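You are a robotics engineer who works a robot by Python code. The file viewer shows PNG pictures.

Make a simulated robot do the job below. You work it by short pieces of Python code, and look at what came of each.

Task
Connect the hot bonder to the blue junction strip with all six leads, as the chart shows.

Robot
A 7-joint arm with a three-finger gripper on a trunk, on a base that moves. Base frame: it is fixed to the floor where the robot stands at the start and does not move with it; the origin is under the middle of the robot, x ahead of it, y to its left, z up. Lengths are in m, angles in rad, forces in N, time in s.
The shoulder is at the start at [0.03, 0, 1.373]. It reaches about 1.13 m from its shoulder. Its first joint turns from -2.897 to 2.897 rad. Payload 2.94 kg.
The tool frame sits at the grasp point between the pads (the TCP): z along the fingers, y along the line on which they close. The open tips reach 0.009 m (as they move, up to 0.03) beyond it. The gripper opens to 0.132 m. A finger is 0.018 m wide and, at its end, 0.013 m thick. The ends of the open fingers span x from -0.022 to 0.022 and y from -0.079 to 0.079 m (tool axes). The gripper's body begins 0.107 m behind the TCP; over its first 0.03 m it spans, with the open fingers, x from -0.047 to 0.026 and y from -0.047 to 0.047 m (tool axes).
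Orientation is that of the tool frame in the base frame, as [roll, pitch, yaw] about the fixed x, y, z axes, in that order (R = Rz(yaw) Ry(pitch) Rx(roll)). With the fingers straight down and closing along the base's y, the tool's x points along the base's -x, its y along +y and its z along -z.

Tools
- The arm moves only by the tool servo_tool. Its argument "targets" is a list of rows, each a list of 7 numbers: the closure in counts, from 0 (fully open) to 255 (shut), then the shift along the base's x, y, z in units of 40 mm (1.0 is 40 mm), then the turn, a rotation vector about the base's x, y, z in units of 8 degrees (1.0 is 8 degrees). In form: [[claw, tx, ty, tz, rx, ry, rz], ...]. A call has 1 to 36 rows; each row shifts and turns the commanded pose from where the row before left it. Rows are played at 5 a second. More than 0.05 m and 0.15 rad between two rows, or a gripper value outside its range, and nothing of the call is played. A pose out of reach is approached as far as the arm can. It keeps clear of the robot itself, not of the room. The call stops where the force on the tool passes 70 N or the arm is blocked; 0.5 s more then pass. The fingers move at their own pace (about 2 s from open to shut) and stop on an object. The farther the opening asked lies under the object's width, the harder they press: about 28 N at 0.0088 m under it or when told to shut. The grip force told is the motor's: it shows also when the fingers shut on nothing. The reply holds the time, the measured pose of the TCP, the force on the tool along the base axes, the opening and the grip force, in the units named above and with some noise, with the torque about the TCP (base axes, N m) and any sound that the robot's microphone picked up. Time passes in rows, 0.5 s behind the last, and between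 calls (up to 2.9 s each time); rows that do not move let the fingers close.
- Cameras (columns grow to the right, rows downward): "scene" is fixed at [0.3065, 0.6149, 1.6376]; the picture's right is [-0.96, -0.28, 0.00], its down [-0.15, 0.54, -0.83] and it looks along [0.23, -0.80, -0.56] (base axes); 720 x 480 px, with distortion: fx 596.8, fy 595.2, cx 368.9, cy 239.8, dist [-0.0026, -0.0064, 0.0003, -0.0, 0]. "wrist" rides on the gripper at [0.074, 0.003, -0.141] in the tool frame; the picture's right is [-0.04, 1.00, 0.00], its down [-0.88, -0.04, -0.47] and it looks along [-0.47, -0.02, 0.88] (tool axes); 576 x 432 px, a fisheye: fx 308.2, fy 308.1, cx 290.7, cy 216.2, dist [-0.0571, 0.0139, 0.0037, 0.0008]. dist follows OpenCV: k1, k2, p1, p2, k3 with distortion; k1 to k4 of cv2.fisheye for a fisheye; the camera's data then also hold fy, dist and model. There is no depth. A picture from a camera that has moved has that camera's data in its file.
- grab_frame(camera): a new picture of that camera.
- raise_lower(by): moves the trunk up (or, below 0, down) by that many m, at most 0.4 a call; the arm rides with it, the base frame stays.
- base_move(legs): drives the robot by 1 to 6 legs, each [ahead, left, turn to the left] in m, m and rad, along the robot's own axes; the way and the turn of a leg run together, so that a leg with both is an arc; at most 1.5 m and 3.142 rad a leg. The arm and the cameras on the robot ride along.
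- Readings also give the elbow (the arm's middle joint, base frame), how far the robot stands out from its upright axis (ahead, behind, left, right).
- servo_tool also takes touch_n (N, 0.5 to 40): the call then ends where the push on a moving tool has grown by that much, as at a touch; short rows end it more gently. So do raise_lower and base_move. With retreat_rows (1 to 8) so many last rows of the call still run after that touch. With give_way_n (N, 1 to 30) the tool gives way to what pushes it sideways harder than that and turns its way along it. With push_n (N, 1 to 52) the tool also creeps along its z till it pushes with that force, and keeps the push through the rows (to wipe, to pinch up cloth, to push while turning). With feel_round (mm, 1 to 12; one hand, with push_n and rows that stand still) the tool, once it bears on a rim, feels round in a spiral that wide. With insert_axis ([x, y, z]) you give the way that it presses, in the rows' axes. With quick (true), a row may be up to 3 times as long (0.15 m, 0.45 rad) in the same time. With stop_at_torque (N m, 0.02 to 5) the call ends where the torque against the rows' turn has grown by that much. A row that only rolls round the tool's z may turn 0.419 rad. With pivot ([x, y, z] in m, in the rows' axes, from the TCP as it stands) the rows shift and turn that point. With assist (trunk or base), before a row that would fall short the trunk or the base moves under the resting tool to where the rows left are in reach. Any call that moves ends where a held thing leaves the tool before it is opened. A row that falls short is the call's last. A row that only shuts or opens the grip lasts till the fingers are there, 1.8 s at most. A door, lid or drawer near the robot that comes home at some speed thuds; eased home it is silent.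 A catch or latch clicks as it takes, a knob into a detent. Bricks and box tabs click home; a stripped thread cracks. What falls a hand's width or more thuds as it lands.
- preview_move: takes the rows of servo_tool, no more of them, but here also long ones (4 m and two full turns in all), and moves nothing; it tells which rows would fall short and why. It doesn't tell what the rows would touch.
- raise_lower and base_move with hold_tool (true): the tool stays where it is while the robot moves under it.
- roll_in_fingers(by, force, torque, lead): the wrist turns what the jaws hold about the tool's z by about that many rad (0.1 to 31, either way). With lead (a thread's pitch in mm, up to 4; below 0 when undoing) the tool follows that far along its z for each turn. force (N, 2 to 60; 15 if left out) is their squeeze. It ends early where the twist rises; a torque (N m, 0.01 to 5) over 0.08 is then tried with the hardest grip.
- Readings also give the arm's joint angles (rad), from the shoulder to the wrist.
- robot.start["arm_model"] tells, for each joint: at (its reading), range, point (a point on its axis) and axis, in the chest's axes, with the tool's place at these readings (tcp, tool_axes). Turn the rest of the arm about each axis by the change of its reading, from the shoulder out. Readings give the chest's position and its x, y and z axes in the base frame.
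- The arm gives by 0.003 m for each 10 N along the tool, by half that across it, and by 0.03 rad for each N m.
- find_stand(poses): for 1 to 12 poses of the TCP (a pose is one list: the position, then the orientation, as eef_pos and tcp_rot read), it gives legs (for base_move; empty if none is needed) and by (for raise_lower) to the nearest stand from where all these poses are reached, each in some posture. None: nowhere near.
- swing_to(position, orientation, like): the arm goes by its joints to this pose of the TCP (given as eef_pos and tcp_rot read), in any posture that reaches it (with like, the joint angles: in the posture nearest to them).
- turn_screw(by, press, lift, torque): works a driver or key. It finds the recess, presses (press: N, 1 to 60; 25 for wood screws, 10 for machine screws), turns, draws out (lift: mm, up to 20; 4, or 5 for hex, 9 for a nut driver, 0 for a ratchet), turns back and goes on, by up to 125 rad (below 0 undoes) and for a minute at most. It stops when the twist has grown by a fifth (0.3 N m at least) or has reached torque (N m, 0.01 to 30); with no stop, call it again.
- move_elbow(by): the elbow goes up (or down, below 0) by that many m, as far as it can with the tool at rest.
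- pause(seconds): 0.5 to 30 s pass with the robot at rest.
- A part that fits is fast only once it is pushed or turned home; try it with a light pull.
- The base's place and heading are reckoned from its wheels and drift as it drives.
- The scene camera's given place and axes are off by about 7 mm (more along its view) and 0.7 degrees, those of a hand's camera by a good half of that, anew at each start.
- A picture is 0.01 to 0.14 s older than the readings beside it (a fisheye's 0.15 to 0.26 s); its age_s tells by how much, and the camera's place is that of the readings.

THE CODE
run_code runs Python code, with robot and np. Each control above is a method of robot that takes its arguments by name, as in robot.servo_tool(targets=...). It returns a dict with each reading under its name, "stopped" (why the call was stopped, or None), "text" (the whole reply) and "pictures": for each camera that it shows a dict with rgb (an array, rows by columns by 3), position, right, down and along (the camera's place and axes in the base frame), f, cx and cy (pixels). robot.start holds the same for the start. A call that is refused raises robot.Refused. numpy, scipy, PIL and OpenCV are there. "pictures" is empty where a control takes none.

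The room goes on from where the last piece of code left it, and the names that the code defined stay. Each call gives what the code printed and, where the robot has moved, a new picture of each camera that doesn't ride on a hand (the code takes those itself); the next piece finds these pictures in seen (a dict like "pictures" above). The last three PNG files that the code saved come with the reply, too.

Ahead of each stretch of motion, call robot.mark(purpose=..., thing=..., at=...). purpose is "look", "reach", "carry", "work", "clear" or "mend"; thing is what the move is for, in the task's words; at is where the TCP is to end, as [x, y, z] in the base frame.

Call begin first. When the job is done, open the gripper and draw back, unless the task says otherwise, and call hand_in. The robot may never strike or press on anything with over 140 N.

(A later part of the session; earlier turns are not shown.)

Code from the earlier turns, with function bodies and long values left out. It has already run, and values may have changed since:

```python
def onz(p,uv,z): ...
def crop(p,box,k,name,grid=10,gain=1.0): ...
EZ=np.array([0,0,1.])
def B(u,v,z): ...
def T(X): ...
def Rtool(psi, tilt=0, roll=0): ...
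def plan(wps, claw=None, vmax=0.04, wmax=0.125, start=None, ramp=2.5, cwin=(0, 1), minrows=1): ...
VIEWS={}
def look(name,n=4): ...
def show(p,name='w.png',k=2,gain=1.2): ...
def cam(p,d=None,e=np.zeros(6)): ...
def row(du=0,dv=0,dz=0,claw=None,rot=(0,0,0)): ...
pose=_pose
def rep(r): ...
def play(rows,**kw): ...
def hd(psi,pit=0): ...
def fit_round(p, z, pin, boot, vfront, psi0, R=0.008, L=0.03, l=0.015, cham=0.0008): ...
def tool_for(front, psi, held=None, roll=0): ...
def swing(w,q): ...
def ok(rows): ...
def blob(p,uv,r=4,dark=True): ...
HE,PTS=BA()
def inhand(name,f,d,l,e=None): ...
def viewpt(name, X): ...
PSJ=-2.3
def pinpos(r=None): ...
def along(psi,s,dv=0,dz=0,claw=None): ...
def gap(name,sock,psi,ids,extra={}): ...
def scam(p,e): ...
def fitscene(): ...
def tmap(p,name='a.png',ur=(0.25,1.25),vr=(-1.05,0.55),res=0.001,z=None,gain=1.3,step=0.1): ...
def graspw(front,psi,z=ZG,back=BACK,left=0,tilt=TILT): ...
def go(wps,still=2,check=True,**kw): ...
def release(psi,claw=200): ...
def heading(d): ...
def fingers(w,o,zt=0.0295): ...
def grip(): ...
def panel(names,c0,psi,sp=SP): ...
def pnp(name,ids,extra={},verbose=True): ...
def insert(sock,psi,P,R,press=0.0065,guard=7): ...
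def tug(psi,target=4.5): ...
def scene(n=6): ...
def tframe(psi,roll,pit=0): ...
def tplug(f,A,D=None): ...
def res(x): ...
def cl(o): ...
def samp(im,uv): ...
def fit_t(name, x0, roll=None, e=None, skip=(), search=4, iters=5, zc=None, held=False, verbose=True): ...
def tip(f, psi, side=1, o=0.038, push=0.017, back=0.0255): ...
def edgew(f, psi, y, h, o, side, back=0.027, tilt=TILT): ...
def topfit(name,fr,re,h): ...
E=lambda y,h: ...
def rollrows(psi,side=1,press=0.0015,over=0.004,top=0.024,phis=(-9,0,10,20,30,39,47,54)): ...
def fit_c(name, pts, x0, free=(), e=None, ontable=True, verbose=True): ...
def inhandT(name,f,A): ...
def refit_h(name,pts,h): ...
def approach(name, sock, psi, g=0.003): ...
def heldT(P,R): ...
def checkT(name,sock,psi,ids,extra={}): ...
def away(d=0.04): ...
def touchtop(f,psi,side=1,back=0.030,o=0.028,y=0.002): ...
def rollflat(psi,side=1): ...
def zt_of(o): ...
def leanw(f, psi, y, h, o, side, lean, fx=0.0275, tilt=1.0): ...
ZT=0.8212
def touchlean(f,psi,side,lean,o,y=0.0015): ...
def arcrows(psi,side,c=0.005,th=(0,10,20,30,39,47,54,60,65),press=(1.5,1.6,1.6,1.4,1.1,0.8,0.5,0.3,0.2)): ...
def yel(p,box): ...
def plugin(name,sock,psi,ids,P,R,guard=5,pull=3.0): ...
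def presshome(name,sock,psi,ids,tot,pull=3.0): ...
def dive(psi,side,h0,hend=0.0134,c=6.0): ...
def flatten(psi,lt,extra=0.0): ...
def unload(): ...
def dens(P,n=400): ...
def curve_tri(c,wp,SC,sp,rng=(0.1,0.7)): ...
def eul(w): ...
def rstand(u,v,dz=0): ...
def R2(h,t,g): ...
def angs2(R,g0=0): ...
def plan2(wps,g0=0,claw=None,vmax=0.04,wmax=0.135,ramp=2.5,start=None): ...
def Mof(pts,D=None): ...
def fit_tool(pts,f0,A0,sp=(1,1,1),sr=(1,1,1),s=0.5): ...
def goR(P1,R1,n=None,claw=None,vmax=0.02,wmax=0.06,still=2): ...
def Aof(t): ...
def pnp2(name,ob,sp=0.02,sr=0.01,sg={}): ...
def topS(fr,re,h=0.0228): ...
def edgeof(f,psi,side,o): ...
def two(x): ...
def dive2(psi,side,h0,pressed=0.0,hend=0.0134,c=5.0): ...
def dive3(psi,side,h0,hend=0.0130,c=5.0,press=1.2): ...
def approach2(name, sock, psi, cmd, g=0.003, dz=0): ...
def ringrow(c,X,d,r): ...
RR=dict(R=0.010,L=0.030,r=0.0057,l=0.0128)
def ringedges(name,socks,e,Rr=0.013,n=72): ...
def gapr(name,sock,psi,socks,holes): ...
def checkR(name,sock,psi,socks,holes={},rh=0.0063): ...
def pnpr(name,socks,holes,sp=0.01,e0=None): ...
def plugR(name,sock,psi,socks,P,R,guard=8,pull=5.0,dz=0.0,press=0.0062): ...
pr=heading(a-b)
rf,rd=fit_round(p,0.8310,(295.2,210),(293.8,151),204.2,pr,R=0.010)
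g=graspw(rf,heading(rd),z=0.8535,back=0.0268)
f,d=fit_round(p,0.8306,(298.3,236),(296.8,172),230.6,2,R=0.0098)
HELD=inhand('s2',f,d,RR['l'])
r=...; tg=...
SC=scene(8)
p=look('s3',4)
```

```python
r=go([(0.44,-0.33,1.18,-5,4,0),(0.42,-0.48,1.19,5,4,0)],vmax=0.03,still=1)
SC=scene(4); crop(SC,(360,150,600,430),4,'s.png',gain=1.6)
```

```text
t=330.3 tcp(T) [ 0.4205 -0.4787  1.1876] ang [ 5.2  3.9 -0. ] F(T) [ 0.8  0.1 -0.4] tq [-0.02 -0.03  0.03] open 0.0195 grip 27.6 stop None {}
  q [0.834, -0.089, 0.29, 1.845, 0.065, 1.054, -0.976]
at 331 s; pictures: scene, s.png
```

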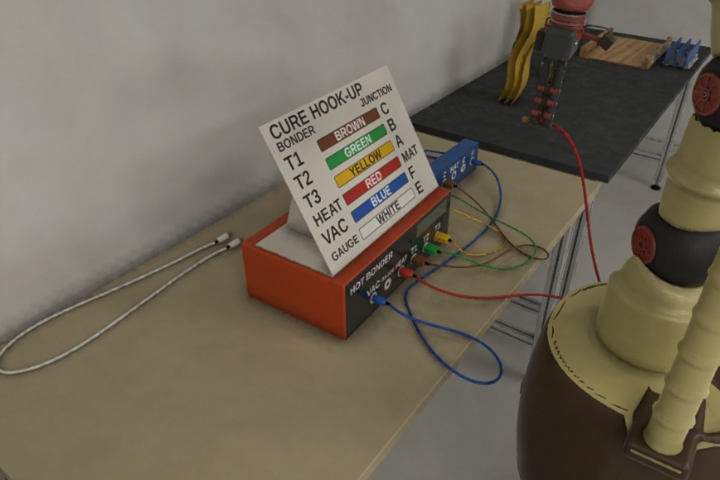

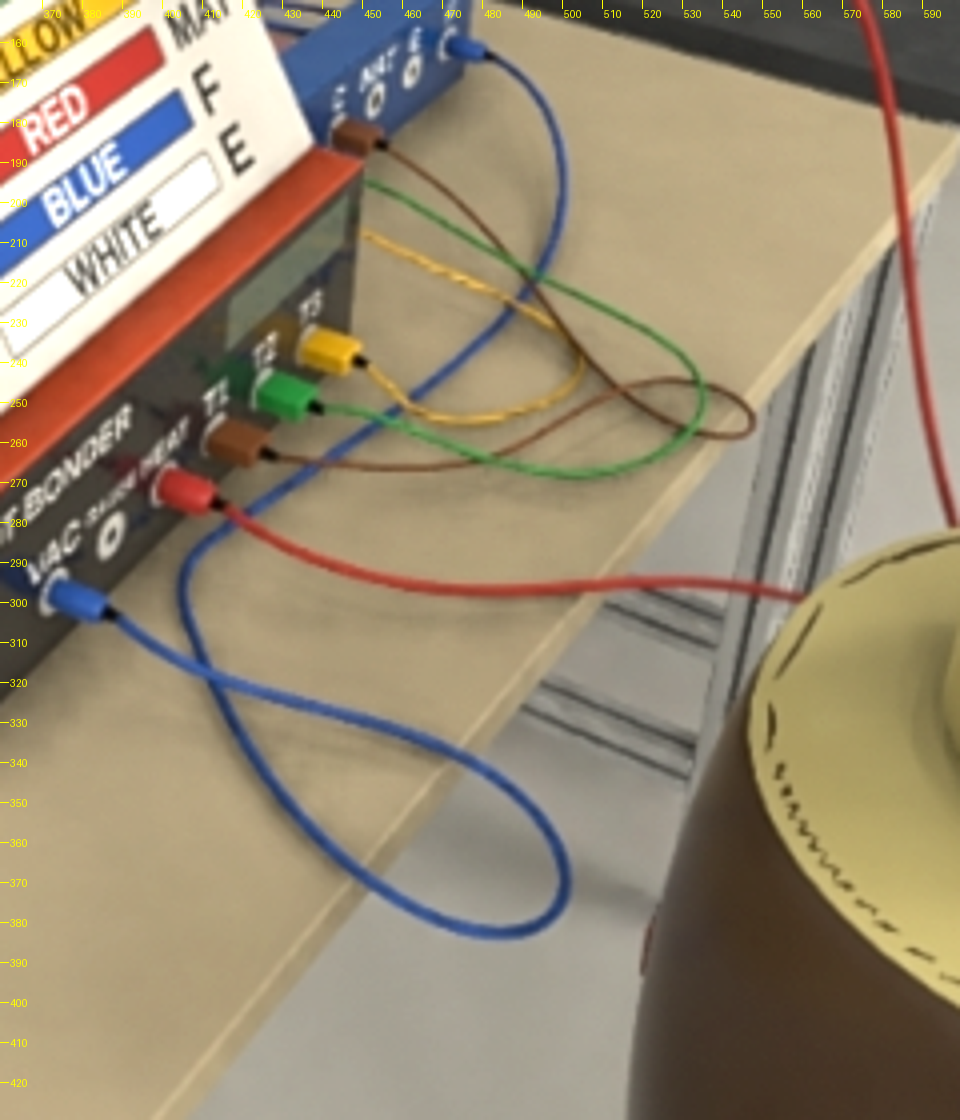

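```python
r=go([(0.49,-0.62,1.10,2,5,0),(0.60,-0.695,0.96,-2,6,0),tg])
if r:
    p=look('s4',6); show(p,'w.png',2,1.3)
```

```text
t=335.0 tcp(T) [ 0.6338 -0.6958  0.8908] ang [-2.   6.2  0.3] F(T) [-0.8  0.6  0.1] tq [0.03 0.02 0.  ] open 0.0195 grip 28.5 stop None {'mean force': [-0.14, -0.27, -0.3]}
  q [0.82, 0.853, 0.293, 1.068, 0.108, 0.852, -0.874]
at 335 s; pictures: scene, w.png
```

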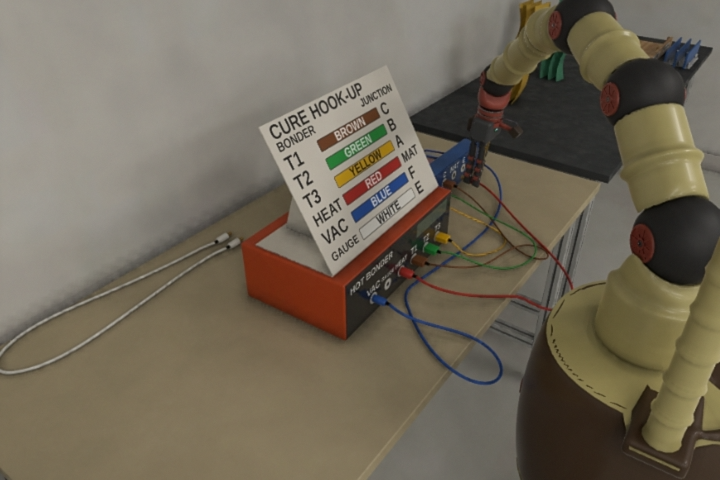

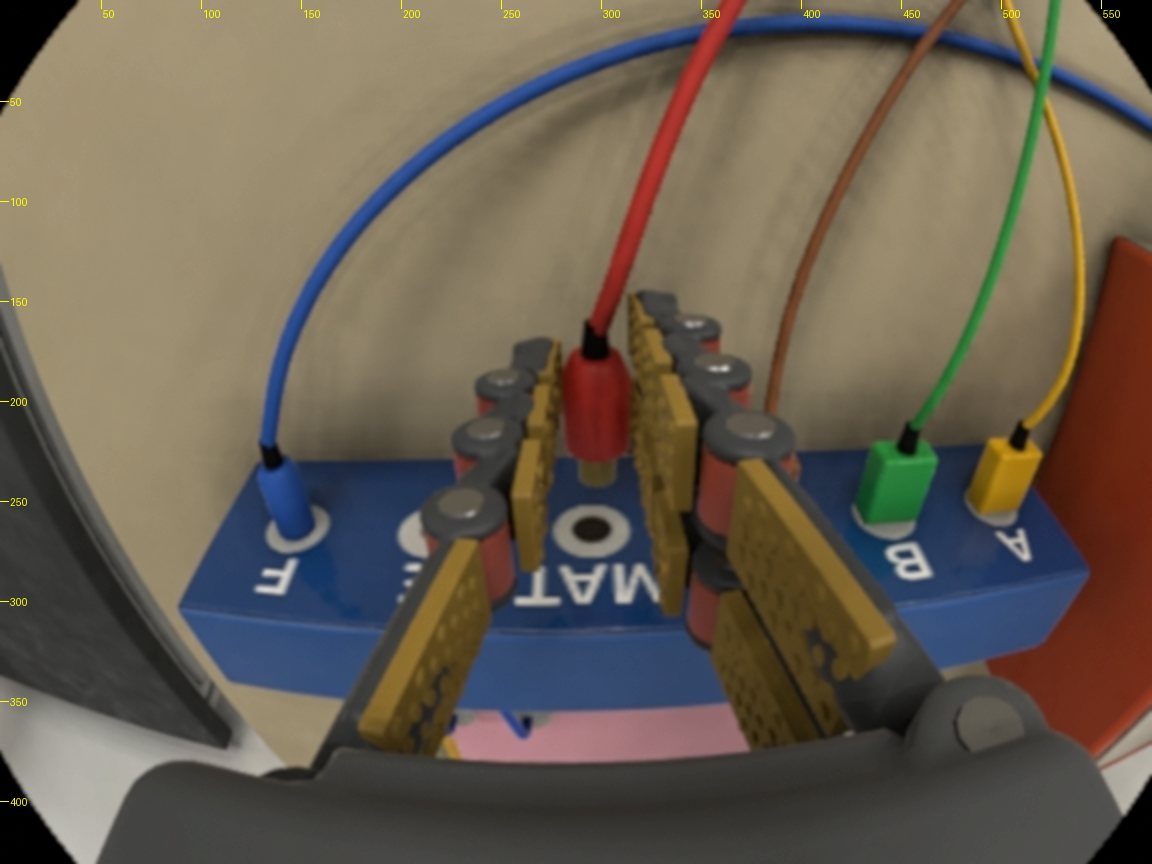

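```python
SK=['F','E','MAT','B','A']; p=VIEWS['s4']; P,R=gapr('s4','MAT',PSJ,SK,{'MAT':blob(p,(295.5,264.5),11)})
r=approach('s4','MAT',PSJ)
if r:
    p=look('s5',6); P,R=checkR('s5','MAT',PSJ,SK)
```

```text
pnp s4 dP [3.7 0.9 0.1] dR [ 0. -0.  0.] sd [1.8 0.7 2. ] {'MAT': [0.0, 0.0]}
rings {'F': 46, 'E': 25, 'MAT': 67, 'B': 17, 'A': 15} dP [ 4.3  0.4 -0.7] dR [0.13 0.07 0.44] rms 0.15
front face: along -37.5, left 2.0, up 1.3 mm dir [-1.8  0. ]
t=336.6 tcp(T) [ 0.6555 -0.7002  0.89  ] ang [-2.4  6.4  0. ] F(T) [-1.  -0.5  0.4] tq [ 0.01  0.03 -0.03] open 0.0195 grip 28.3 stop None {'mean force': [0.23, 0.16, 0.08]}
  q [0.803, 0.904, 0.267, 1.007, 0.103, 0.881, -0.841]
rings {'F': 50, 'E': 35, 'MAT': 6, 'B': 19, 'A': 15} dP [4.1 0.3 0.4] dR [0.07 0.11 0.46] rms 0.13
front face: along -15.7, left -1.9, up 1.7 mm dir [-2.2  0.2]
at 337 s; pictures: scene, a.png
```

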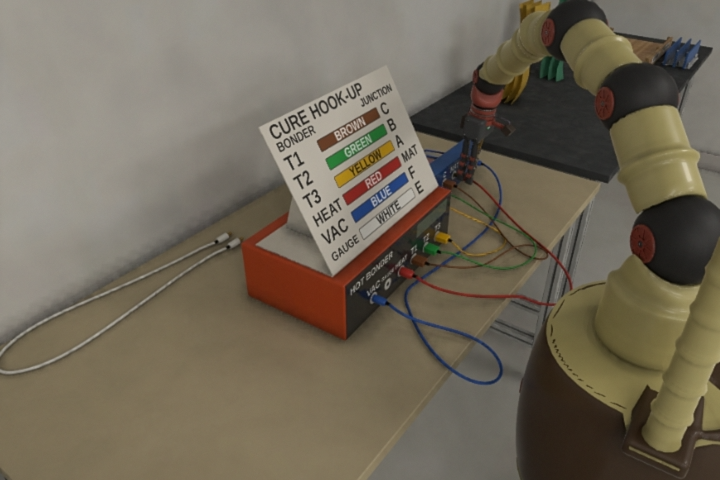

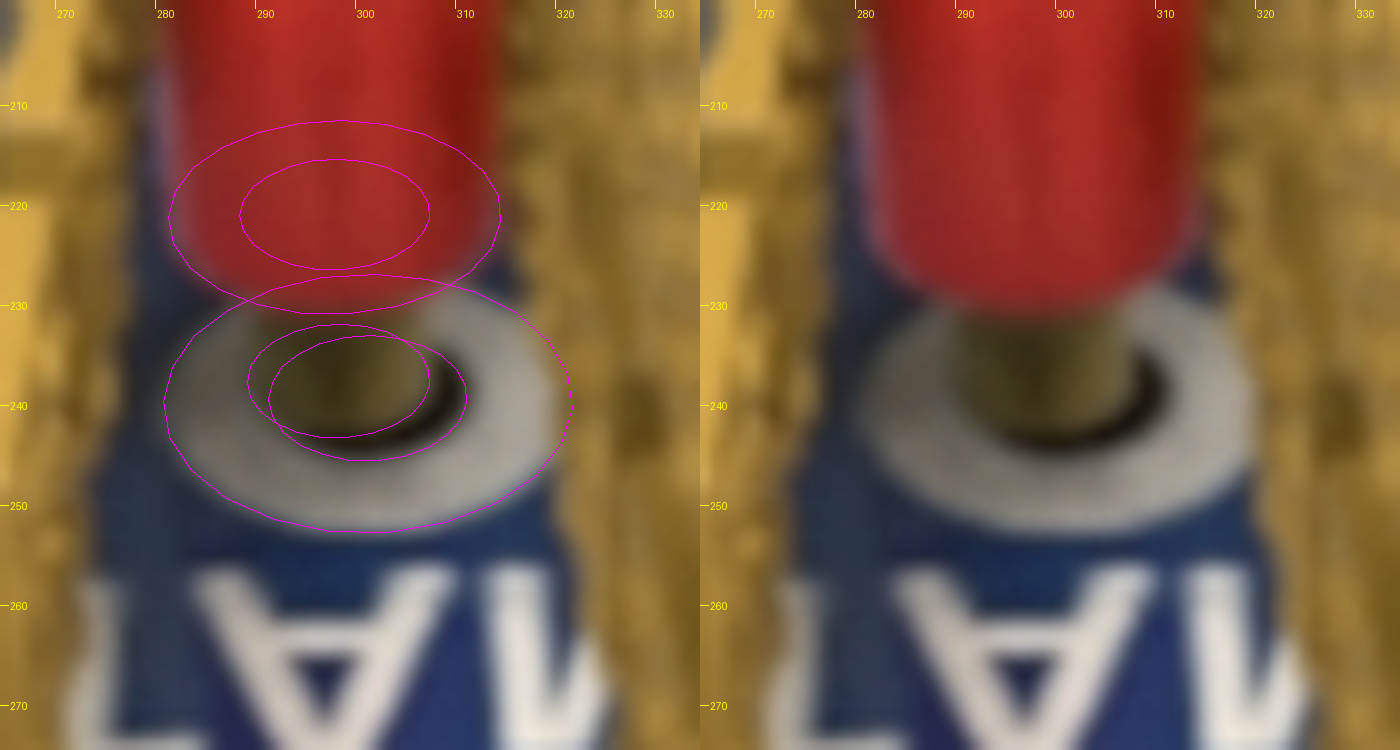

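```python
robot.mark(purpose='work',thing='plug into MAT',at=[float(x) for x in pose()[0]+hd(PSJ)*0.0157])
r=play([along(PSJ,0.0005,0.0008,-0.0007),along(PSJ,0.0005,0.0007,-0.0007),row()])
p=look('s6',6); P,R=checkR('s6','MAT',PSJ,SK)
```

```text
t=337.6 tcp(T) [ 0.6567 -0.6986  0.888 ] ang [-2.4  6.4  0. ] F(T) [-0.  -0.6  0.8] tq [ 0.02 -0.   -0.01] open 0.0195 grip 27.7 stop None {}
rings {'F': 49, 'E': 37, 'MAT': 0, 'B': 18, 'A': 12} dP [ 4.   0.8 -0.1] dR [0.09 0.15 0.5 ] rms 0.11
front face: along -14.7, left 0.3, up -0.8 mm dir [-2.2  0.2]
at 338 s; pictures: scene, a.png
```

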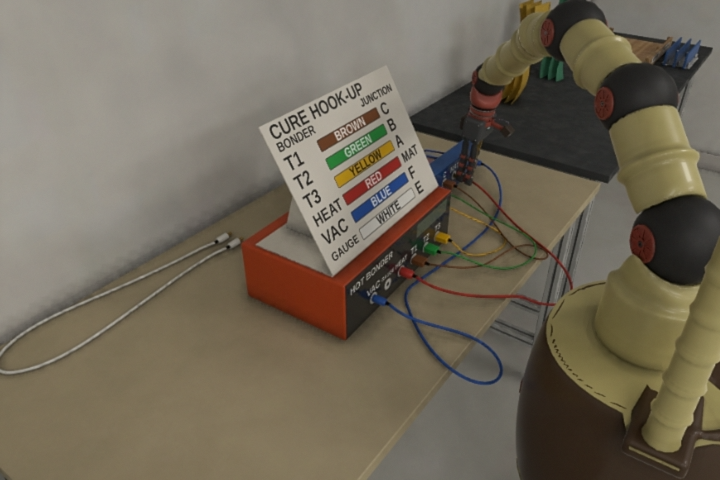

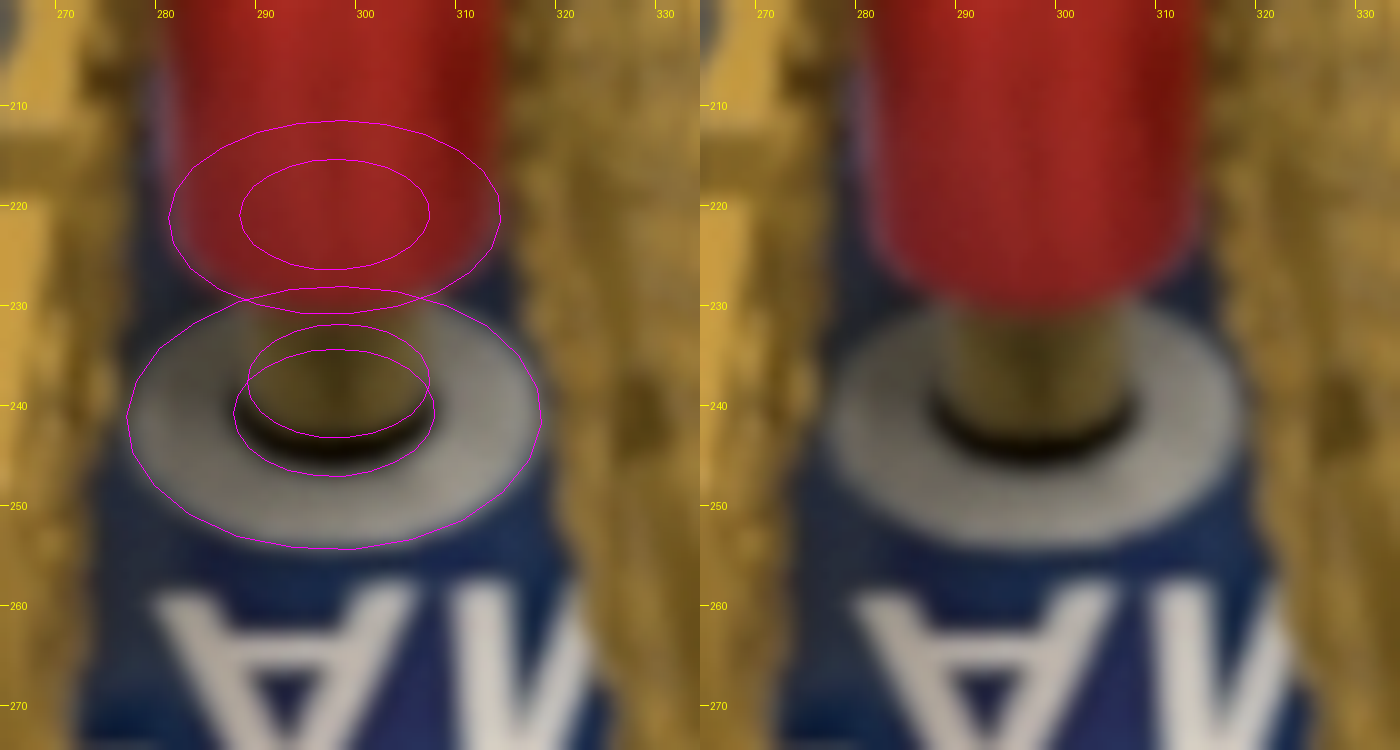

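```python
print(plugR('s7','MAT',PSJ,SK,P,R,dz=-0.0003,press=0.0068))
```

```text
t=339.3 tcp(T) [ 0.6647 -0.6981  0.8892] ang [-2.6  5.9 -0.3] F(T) [-3.5  2.2  0.3] tq [0.07 0.06 0.06] open 0.0195 grip 28.2 stop None {}
rings {'F': 51, 'E': 49, 'MAT': 0, 'B': 17, 'A': 16} dP [ 2.6  0.3 -0. ] dR [0.09 0.2  0.28] rms 0.18
front face: along -8.3, left 0.2, up 0.2 mm dir [-2.6 -0.4]
t=340.7 tcp(T) [ 0.6715 -0.6986  0.8899] ang [-2.5  5.4  0.2] F(T) [-18.7   4.3   4.7] tq [0.1  0.29 0.13] open 0.0195 grip 28.0 stop None {'mean force': [-15.94, 9.05, 4.05], 'heard': 'snap'}
rings {'F': 50, 'E': 48, 'MAT': 0, 'B': 20, 'A': 13} dP [ 4.   0.1 -0.6] dR [0.07 0.22 0.52] rms 0.18
front face: along -0.3, left 0.2, up 0.1 mm dir [-2.3 -0.9]
t=341.8 tcp(T) [ 0.6716 -0.6987  0.8893] ang [-2.3  6.4 -0.1] F(T) [4.  1.9 0.9] tq [ 0.09 -0.06  0.12] open 0.0195 grip 27.7 stop None {'mean force': [2.39, 1.66, 0.81]}
pull 3.9437818504139535
rings {'F': 51, 'E': 48, 'MAT': 0, 'B': 20, 'A': 16} dP [ 3.5  0.3 -0.6] dR [0.13 0.24 0.29] rms 0.18
front face: along -0.4, left 0.2, up -0.1 mm dir [-2.3  0. ]
True
at 342 s; pictures: scene, a.png
```

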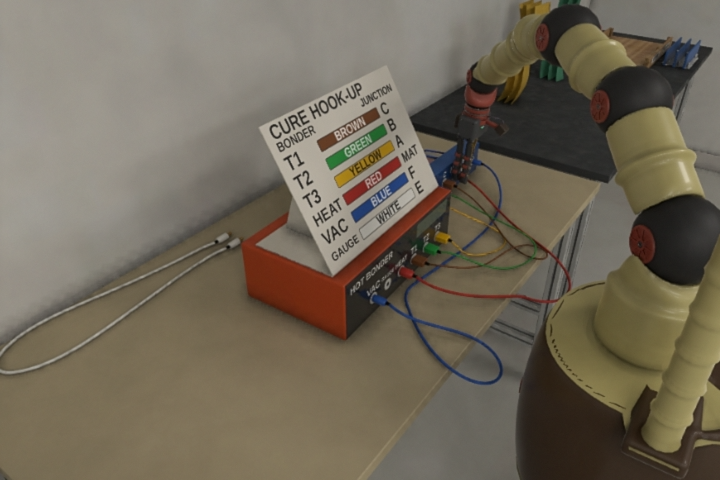

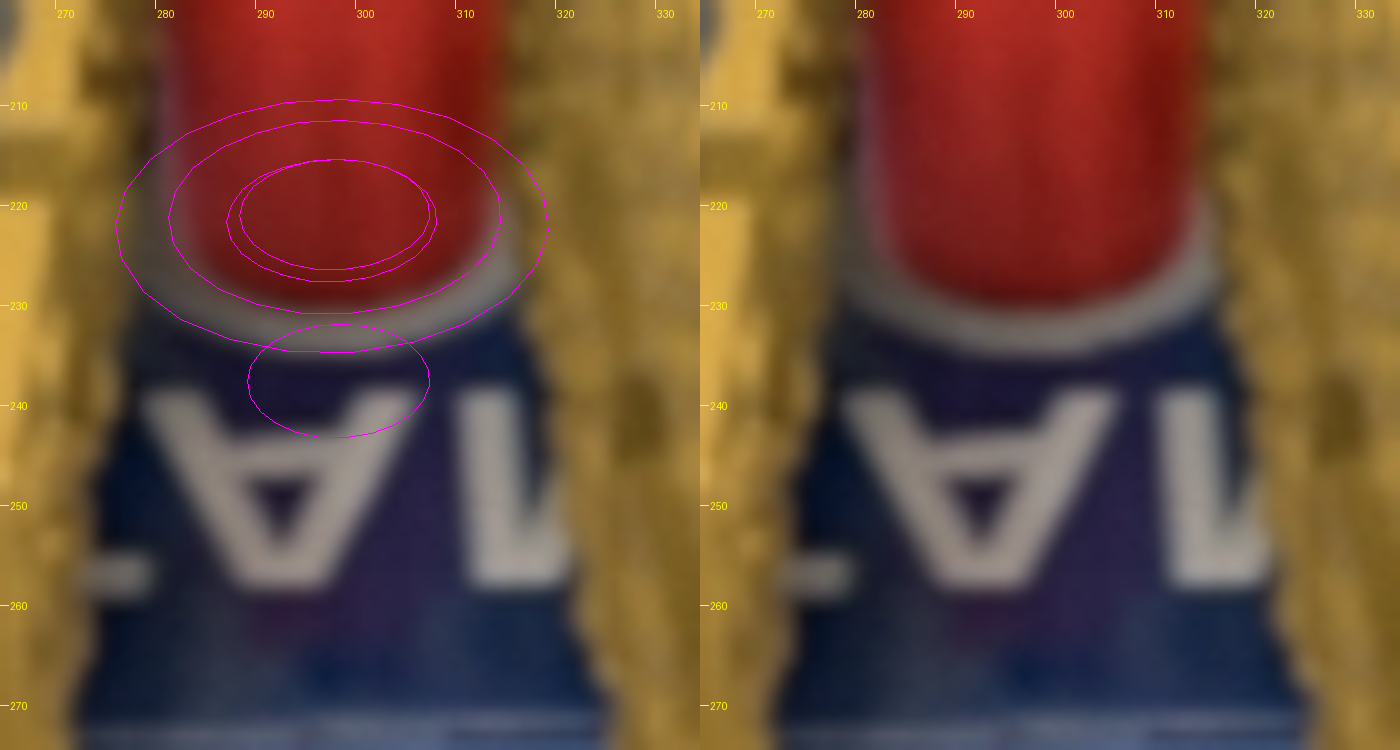

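```python
release(PSJ,cl(0.029))
r=go([away(0.045),(0.59,-0.66,0.975,0,4,0),(0.51,-0.48,0.995,8,2,0),(0.50,-0.27,0.995,20,1,0)],claw=cl(0.026),cwin=(0.4,1),still=0)
if r:
    robot.mark(purpose='reach',thing='white lead by the wall',at=[float(x) for x in B(1.055,0.355,0.85)])
    r=robot.base_move(legs=[[0.003,0.17,0],[0.085,0.225,0]]); rep(r); print('base',T(list(r['robot x, y, heading'][:2])+[0]),r['robot x, y, heading'][2])
    c=cam(VIEWS['r1'])
    for uv in [(430,258.5),(470,254.5),(500,252.5),(520,254),(535,259),(544,266),(548,277),(543,292),(525,312)]: print(uv,T(onz(c,uv,ZT+0.003)))
```

```text
t=343.3 tcp(T) [ 0.671  -0.6986  0.8904] ang [-2.7  5.8 -0.1] F(T) [ 0.3 -0.   0.1] tq [0. 0. 0.] open 0.0284 grip 0.0 stop None {'mean force': [0.28, 0.16, 0.01]}
t=347.4 tcp(T) [ 0.4983 -0.2683  0.9959] ang [20.1  1.4 -0.2] F(T) [ 0.5 -0.9 -0.4] tq [ 0.02 -0.03 -0.01] open 0.0271 grip 1.4 stop None {}
  q [0.312, -0.042, 0.546, 2.019, 0.024, 0.593, -0.702]
t=350.6 tcp(T) [0.59   0.1212 0.9958] ang [19.7  1.1  0. ] F(T) [-0.5  0.4 -0.4] tq [-0.01 -0.    0.  ] open 0.0256 grip 0.0 stop None {}
base [0.1651 0.2565 0.    ] -0.33
(430, 258.5) [1.0259 0.1988 0.8242]
(470, 254.5) [1.0256 0.24   0.8242]
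(500, 252.5) [1.0272 0.2771 0.8242]
(520, 254) [1.0322 0.3078 0.8242]
(535, 259) [1.0419 0.3371 0.8242]
(544, 266) [1.0544 0.3608 0.8242]
(548, 277) [1.0734 0.3809 0.8242]
(543, 292) [1.098  0.3871 0.8242]
(525, 312) [1.1283 0.3709 0.8242]
at 351 s; pictures: scene
```

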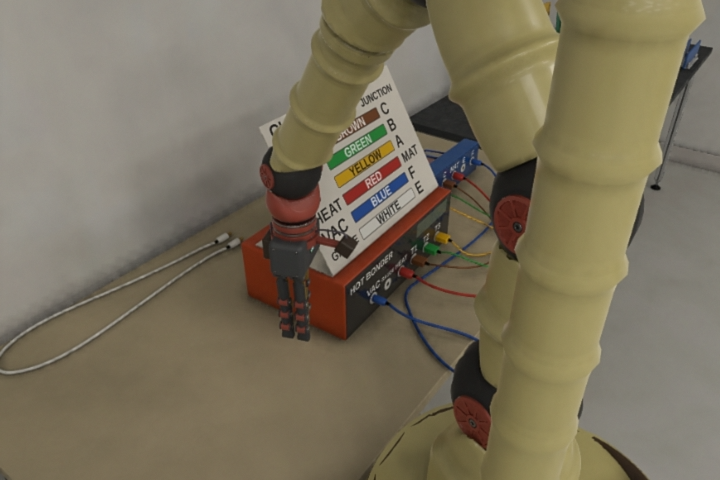

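```python
hv=(1.043,0.344,0.875,64,1,-3)
print(ok(plan([(0.80,0.24,0.965,42,1,-1),(1.0,0.33,0.91,60,1,-3),hv,(1.046,0.344,0.849,64,1,-3)])))
r=go([(0.80,0.24,0.965,42,1,-1),(1.0,0.33,0.91,60,1,-3),hv])
if r:
    p=look('w1',4); show(p,'w.png',2,1.3)
```

```text
(True, 'every row is in reach')
t=355.0 tcp(T) [1.0431 0.3439 0.8742] ang [63.9  1.  -2.9] F(T) [0.4 0.2 0.7] tq [-0.01  0.02  0.02] open 0.0256 grip 0.1 stop None {'mean force': [-0.03, -0.08, -0.09]}
  q [-0.133, 1.199, 0.127, 0.651, -0.016, 1.103, -1.0]
at 355 s; pictures: scene, w.png
```

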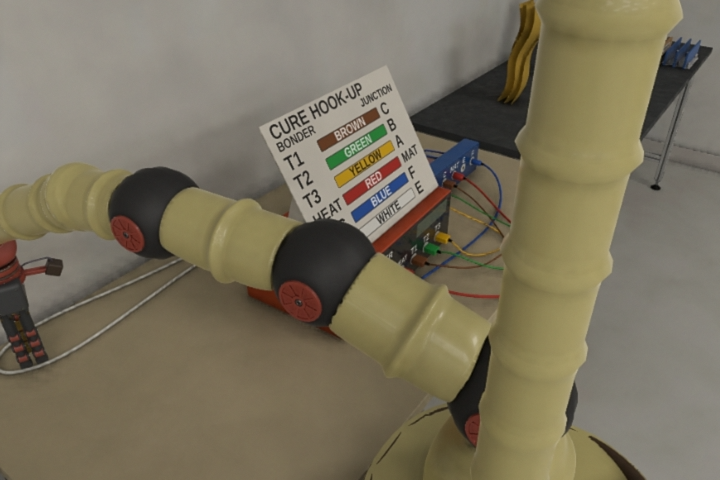

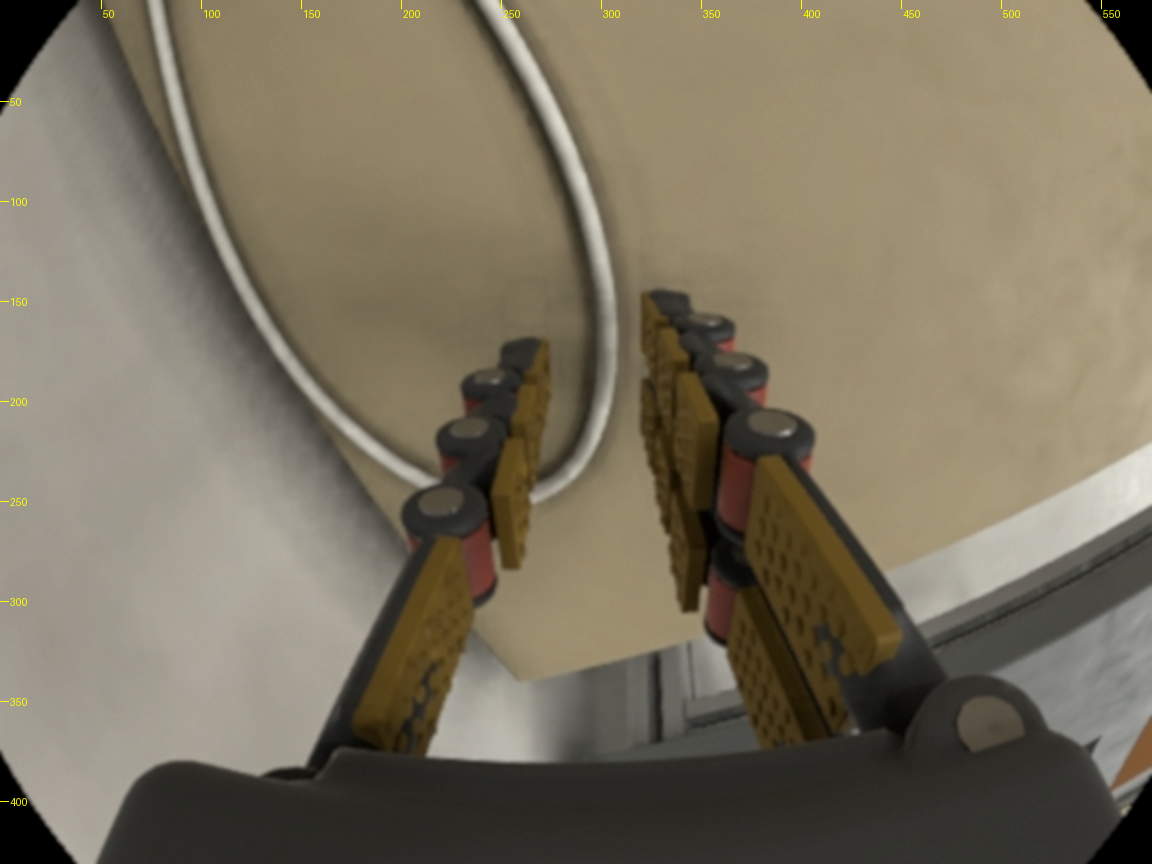

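```python
c=cam(VIEWS['w1']); a=onz(c,(302.5,148),ZT+0.002); b=onz(c,(303.5,168),ZT+0.002); d=onz(c,(302,188),ZT+0.002); print(T(a),T(b),T(d),heading(d-a))
ps=heading(d-a); Rw=Rtool(ps,0.3,-1.0); X=(a+2*b+d)/4; X[2]=0.8275; w=list(T(X-Rw@np.array([0,0,0.0295])))+[ps,0.3,-1.0]; print(w)
rows=plan([w],claw=cl(0.016),vmax=0.005,wmax=0.03,ramp=0)+[row(0,0,-0.0015,claw=cl(0.016))]*8; o,t=ok(rows); print(t)
if o:
    r=play(rows,touch_n=3.0)
    if r['stopped'] and pose()[0][2]<0.852: r=play([row(0,0,0.0002,claw=255)]+[row(claw=255)]*3)
    p=look('w2',4); crop(p,(220,120,370,250),7,'w.png',gain=1.6)
```

```text
[1.0358 0.3324 0.8232] [1.0414 0.3446 0.8232] [1.0488 0.3567 0.8232] 61.954058104775875
[np.float64(1.041332863109316), np.float64(0.34469639503971905), np.float64(0.8569951026900015), 61.954058104775875, 0.3, -1.0]
every row is in reach
t=357.8 tcp(T) [1.0404 0.3439 0.8494] ang [62.2  0.4 -1.3] F(T) [-0.5 -0.7  1. ] tq [-0.02  0.    0.  ] open 0.0165 grip 0.0 stop stopped in row 12: the force on the tool changed by as much as was asked; the commanded pose now lies on the row's line, as far along as the tool got {}
t=359.4 tcp(T) [1.0417 0.3442 0.8489] ang [62.2  0.3 -1.2] F(T) [-1.7  0.   0.5] tq [0.03 0.02 0.01] open 0.005 grip 27.7 stop None {'mean force': [-0.67, 0.18, -0.01]}
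at 359 s; pictures: scene, w.png
```

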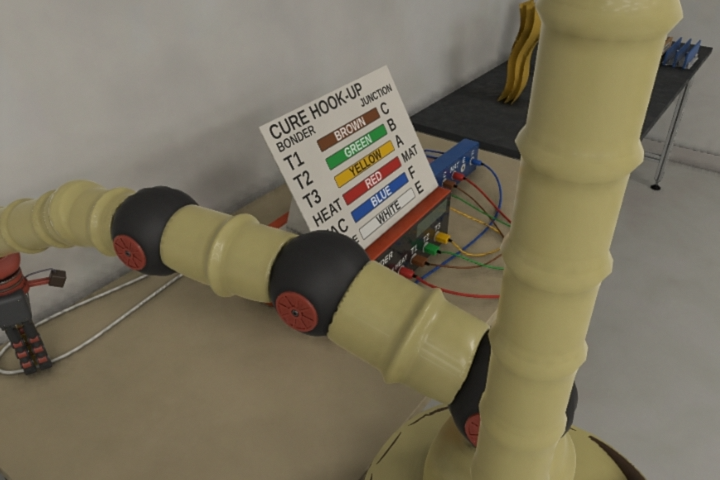

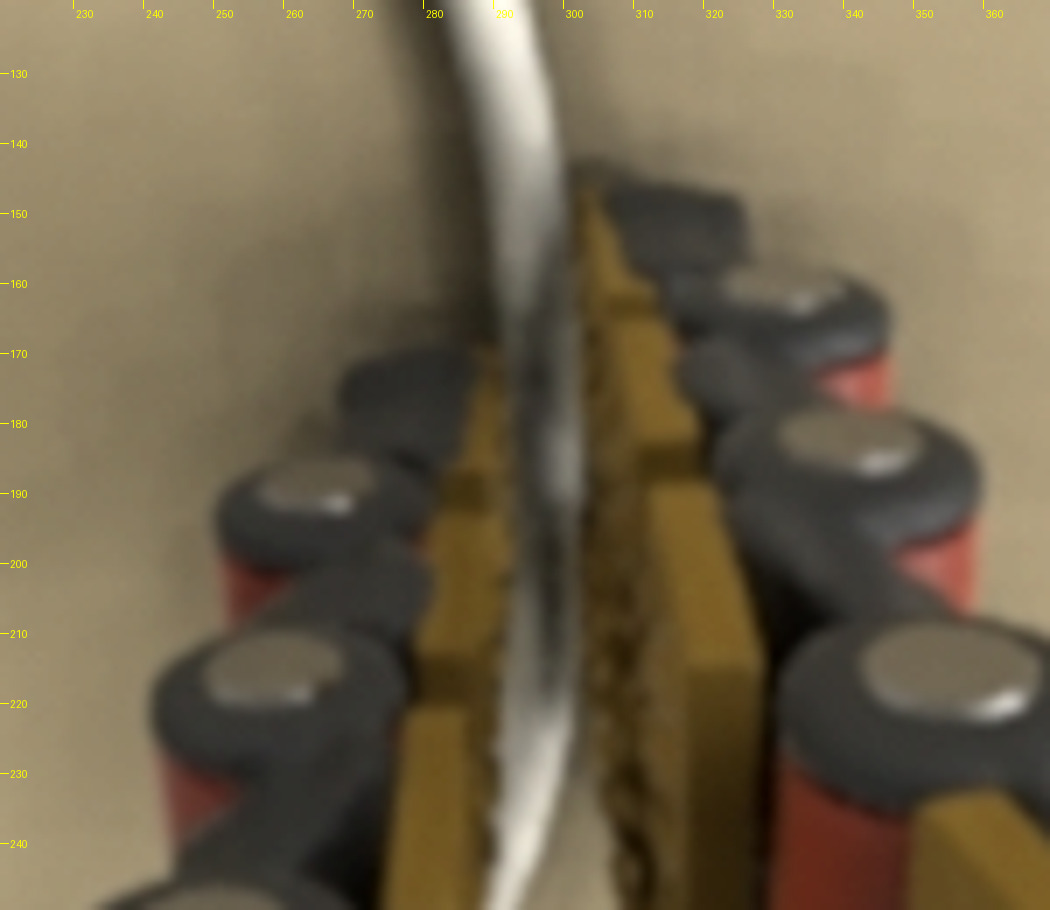

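```python
robot.mark(purpose='carry',thing='white lead out from behind the bonder',at=[float(x) for x in B(0.50,0.44,0.855)])
r=go([(1.03,0.355,0.866,62,0,-1),(0.95,0.42,0.875,62,0,0),(0.72,0.44,0.875,66,0,0),(0.50,0.445,0.856,70,0,0)],vmax=0.032)
if r:
    p=look('w3',4); show(p,'w.png',2,1.4); SC=scene(8); tmap(SC,'a.png',ur=(0.35,1.2),vr=(-0.3,0.55),res=0.0008,step=0.05)
```

```text
t=364.9 tcp(T) [0.499  0.4426 0.8553] ang [69.9 -0.2  0.3] F(T) [-0.8  0.5  0. ] tq [-0.02  0.    0.  ] open 0.005 grip 27.8 stop None {'mean force': [-0.22, 0.08, -0.02]}
  q [-0.576, 0.089, 0.77, 2.04, 0.017, 0.244, -0.684]
at 365 s; pictures: scene, w.png, a.png
```

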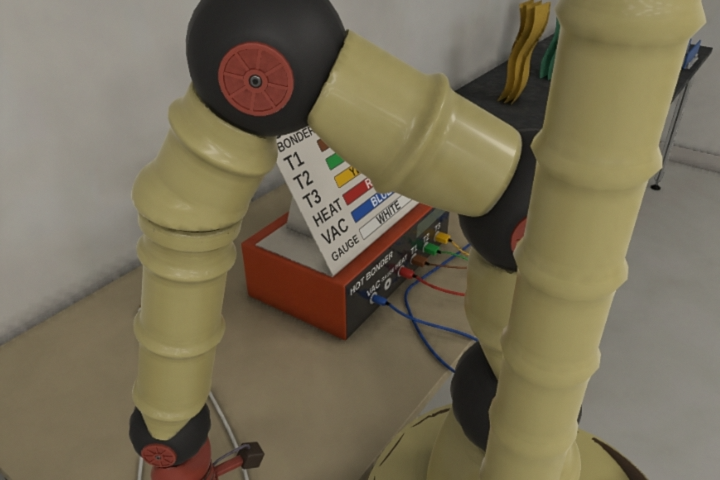

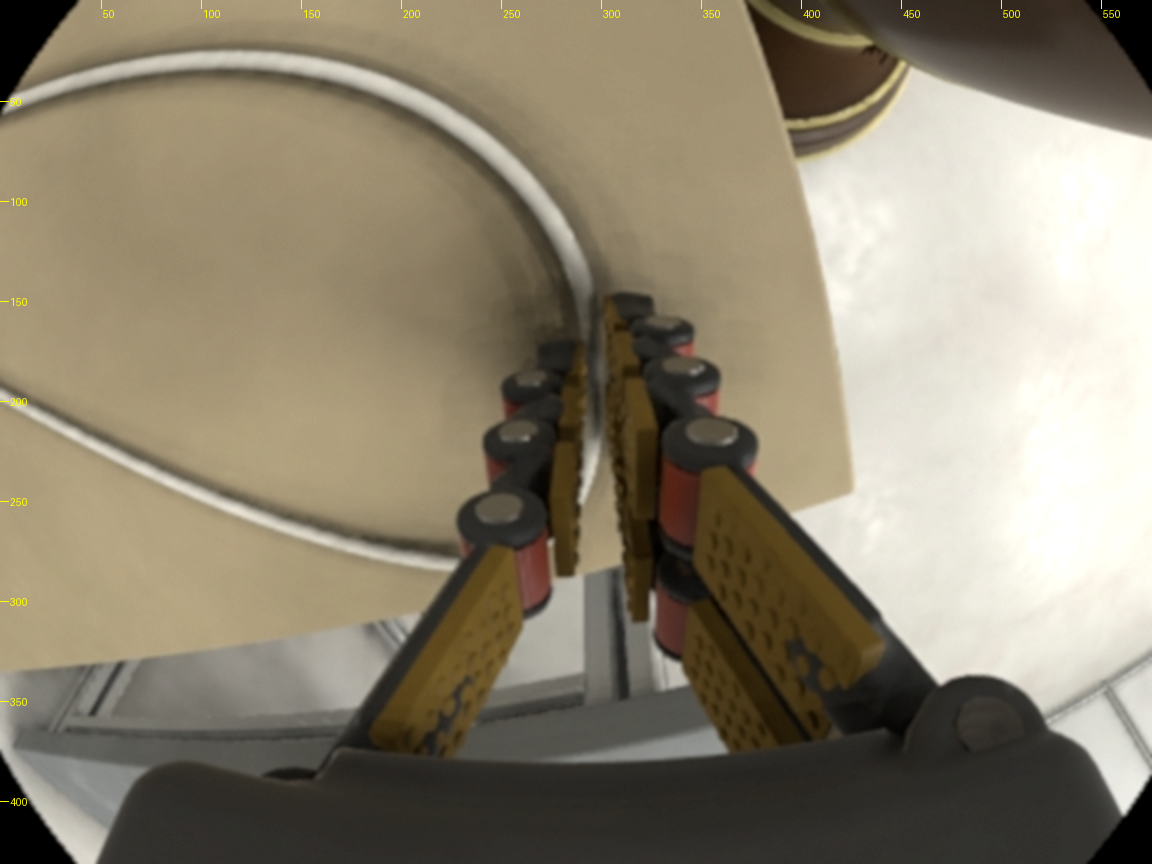

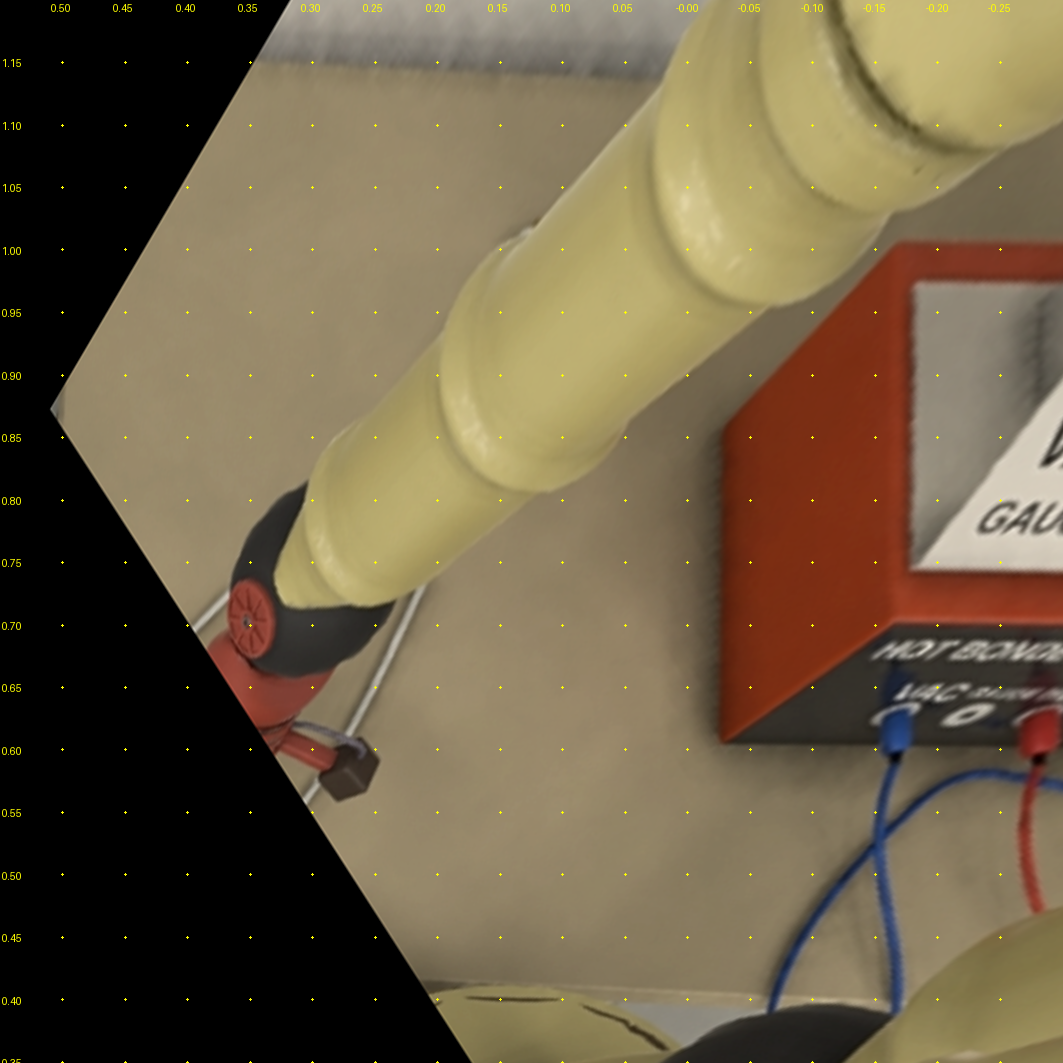

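```python
robot.mark(purpose='clear',thing='white lead',at=[float(x) for x in B(0.50,0.445,0.89)])
r=play([row(0,0,-0.002,claw=cl(0.018)),row(claw=cl(0.018))])
robot.mark(purpose='reach',thing='white lead plug',at=[float(x) for x in B(0.86,0.11,0.855)])
r=go([(0.51,0.44,0.895,64,0,0),(0.68,0.29,0.93,12,3,0),(0.84,0.135,0.91,-42,6,0)],claw=cl(0.031),cwin=(0.2,0.8),wmax=0.135)
if r:
    p=look('w4',6); show(p,'w.png',2,1.3)
```

```text
t=365.9 tcp(T) [0.4997 0.4424 0.8534] ang [69.8  0.1  0.1] F(T) [ 0.8 -0.1  0.4] tq [0.   0.   0.03] open 0.0183 grip 0.0 stop None {}
t=370.6 tcp(T) [0.8412 0.1358 0.9105] ang [-41.8   6.1   0. ] F(T) [-0.3 -0.1  0.1] tq [ 0.    0.02 -0.02] open 0.0303 grip 0.1 stop None {'mean force': [0.15, -0.1, 0.15]}
  q [0.134, 0.504, 0.499, 1.405, -0.093, 0.641, 0.641]
at 371 s; pictures: scene, w.png
```

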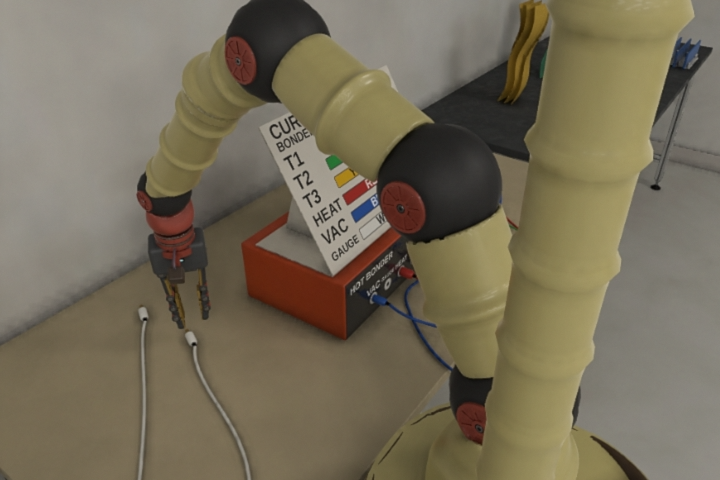

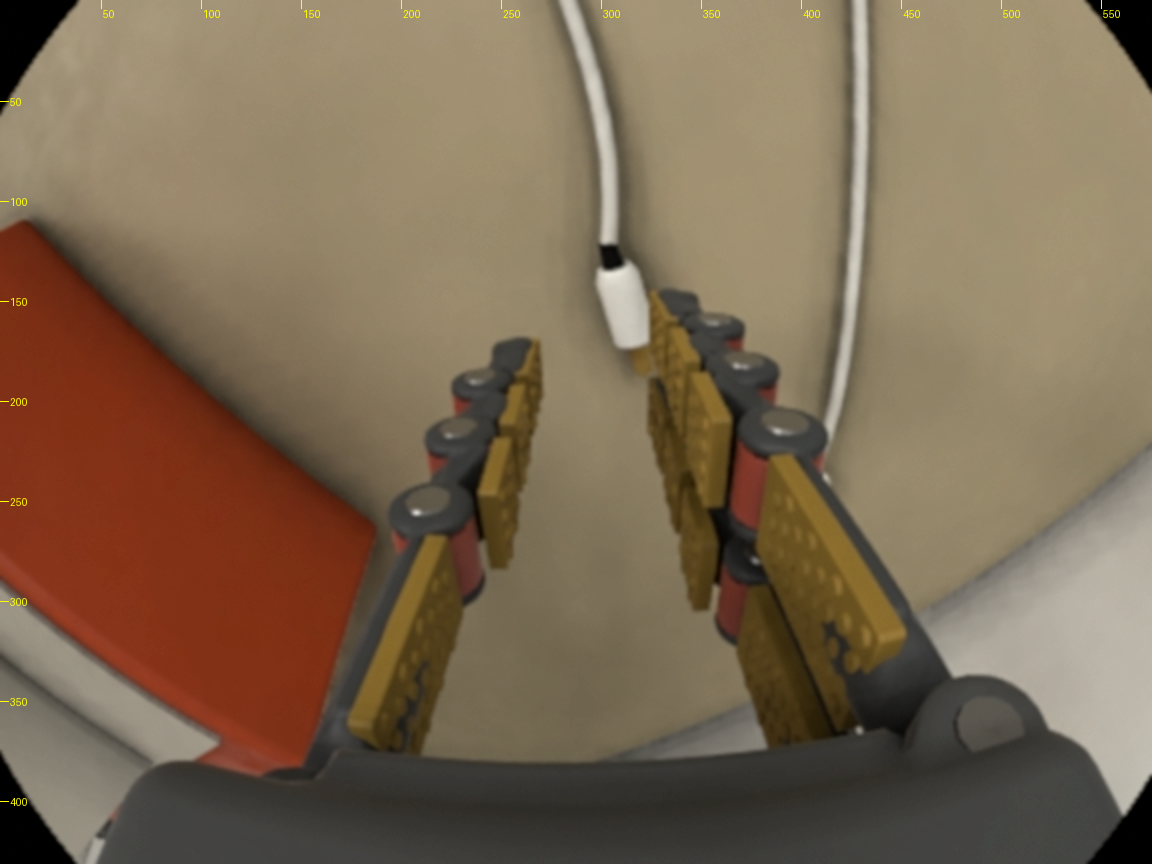

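```python
p=VIEWS['w4']; crop(p,(280,110,345,200),11,'a.png',gain=1.15,grid=5)
```

```text
at 371 s; pictures: a.png
```

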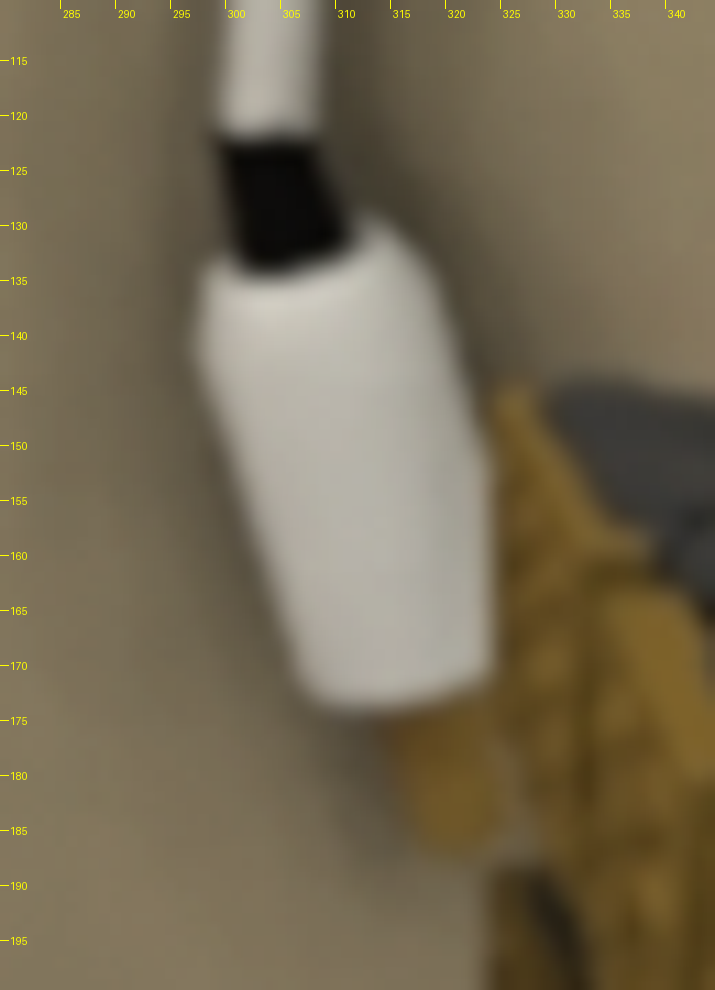

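```python
RR=dict(R=0.008,L=0.030,r=0.0038,l=0.015)
rf,rd=fit_round(p,0.8288,(320.5,181),(305,127),174.3,-28,R=0.008); print(T(rf),heading(rd))
g=graspw(rf,heading(rd),z=0.8532,back=0.0275); g1=list(g); g1[2]=0.876
r=go([g1,g],vmax=0.016,wmax=0.08,claw=cl(0.027),still=1)
p=look('w5',4); crop(p,(250,140,350,270),8,'w.png',gain=1.3,grid=5)
```

```text
[0.8675 0.1334 0.8288] -27.504581625495963
t=372.9 tcp(T) [0.842  0.1467 0.8528] ang [-27.6   5.6  -0.1] F(T) [ 0.5  0.7 -0.3] tq [ 0.02 -0.02 -0.01] open 0.0272 grip 0.0 stop None {}
  q [0.126, 0.583, 0.529, 1.377, -0.068, 0.553, 0.387]
at 373 s; pictures: scene, w.png
```

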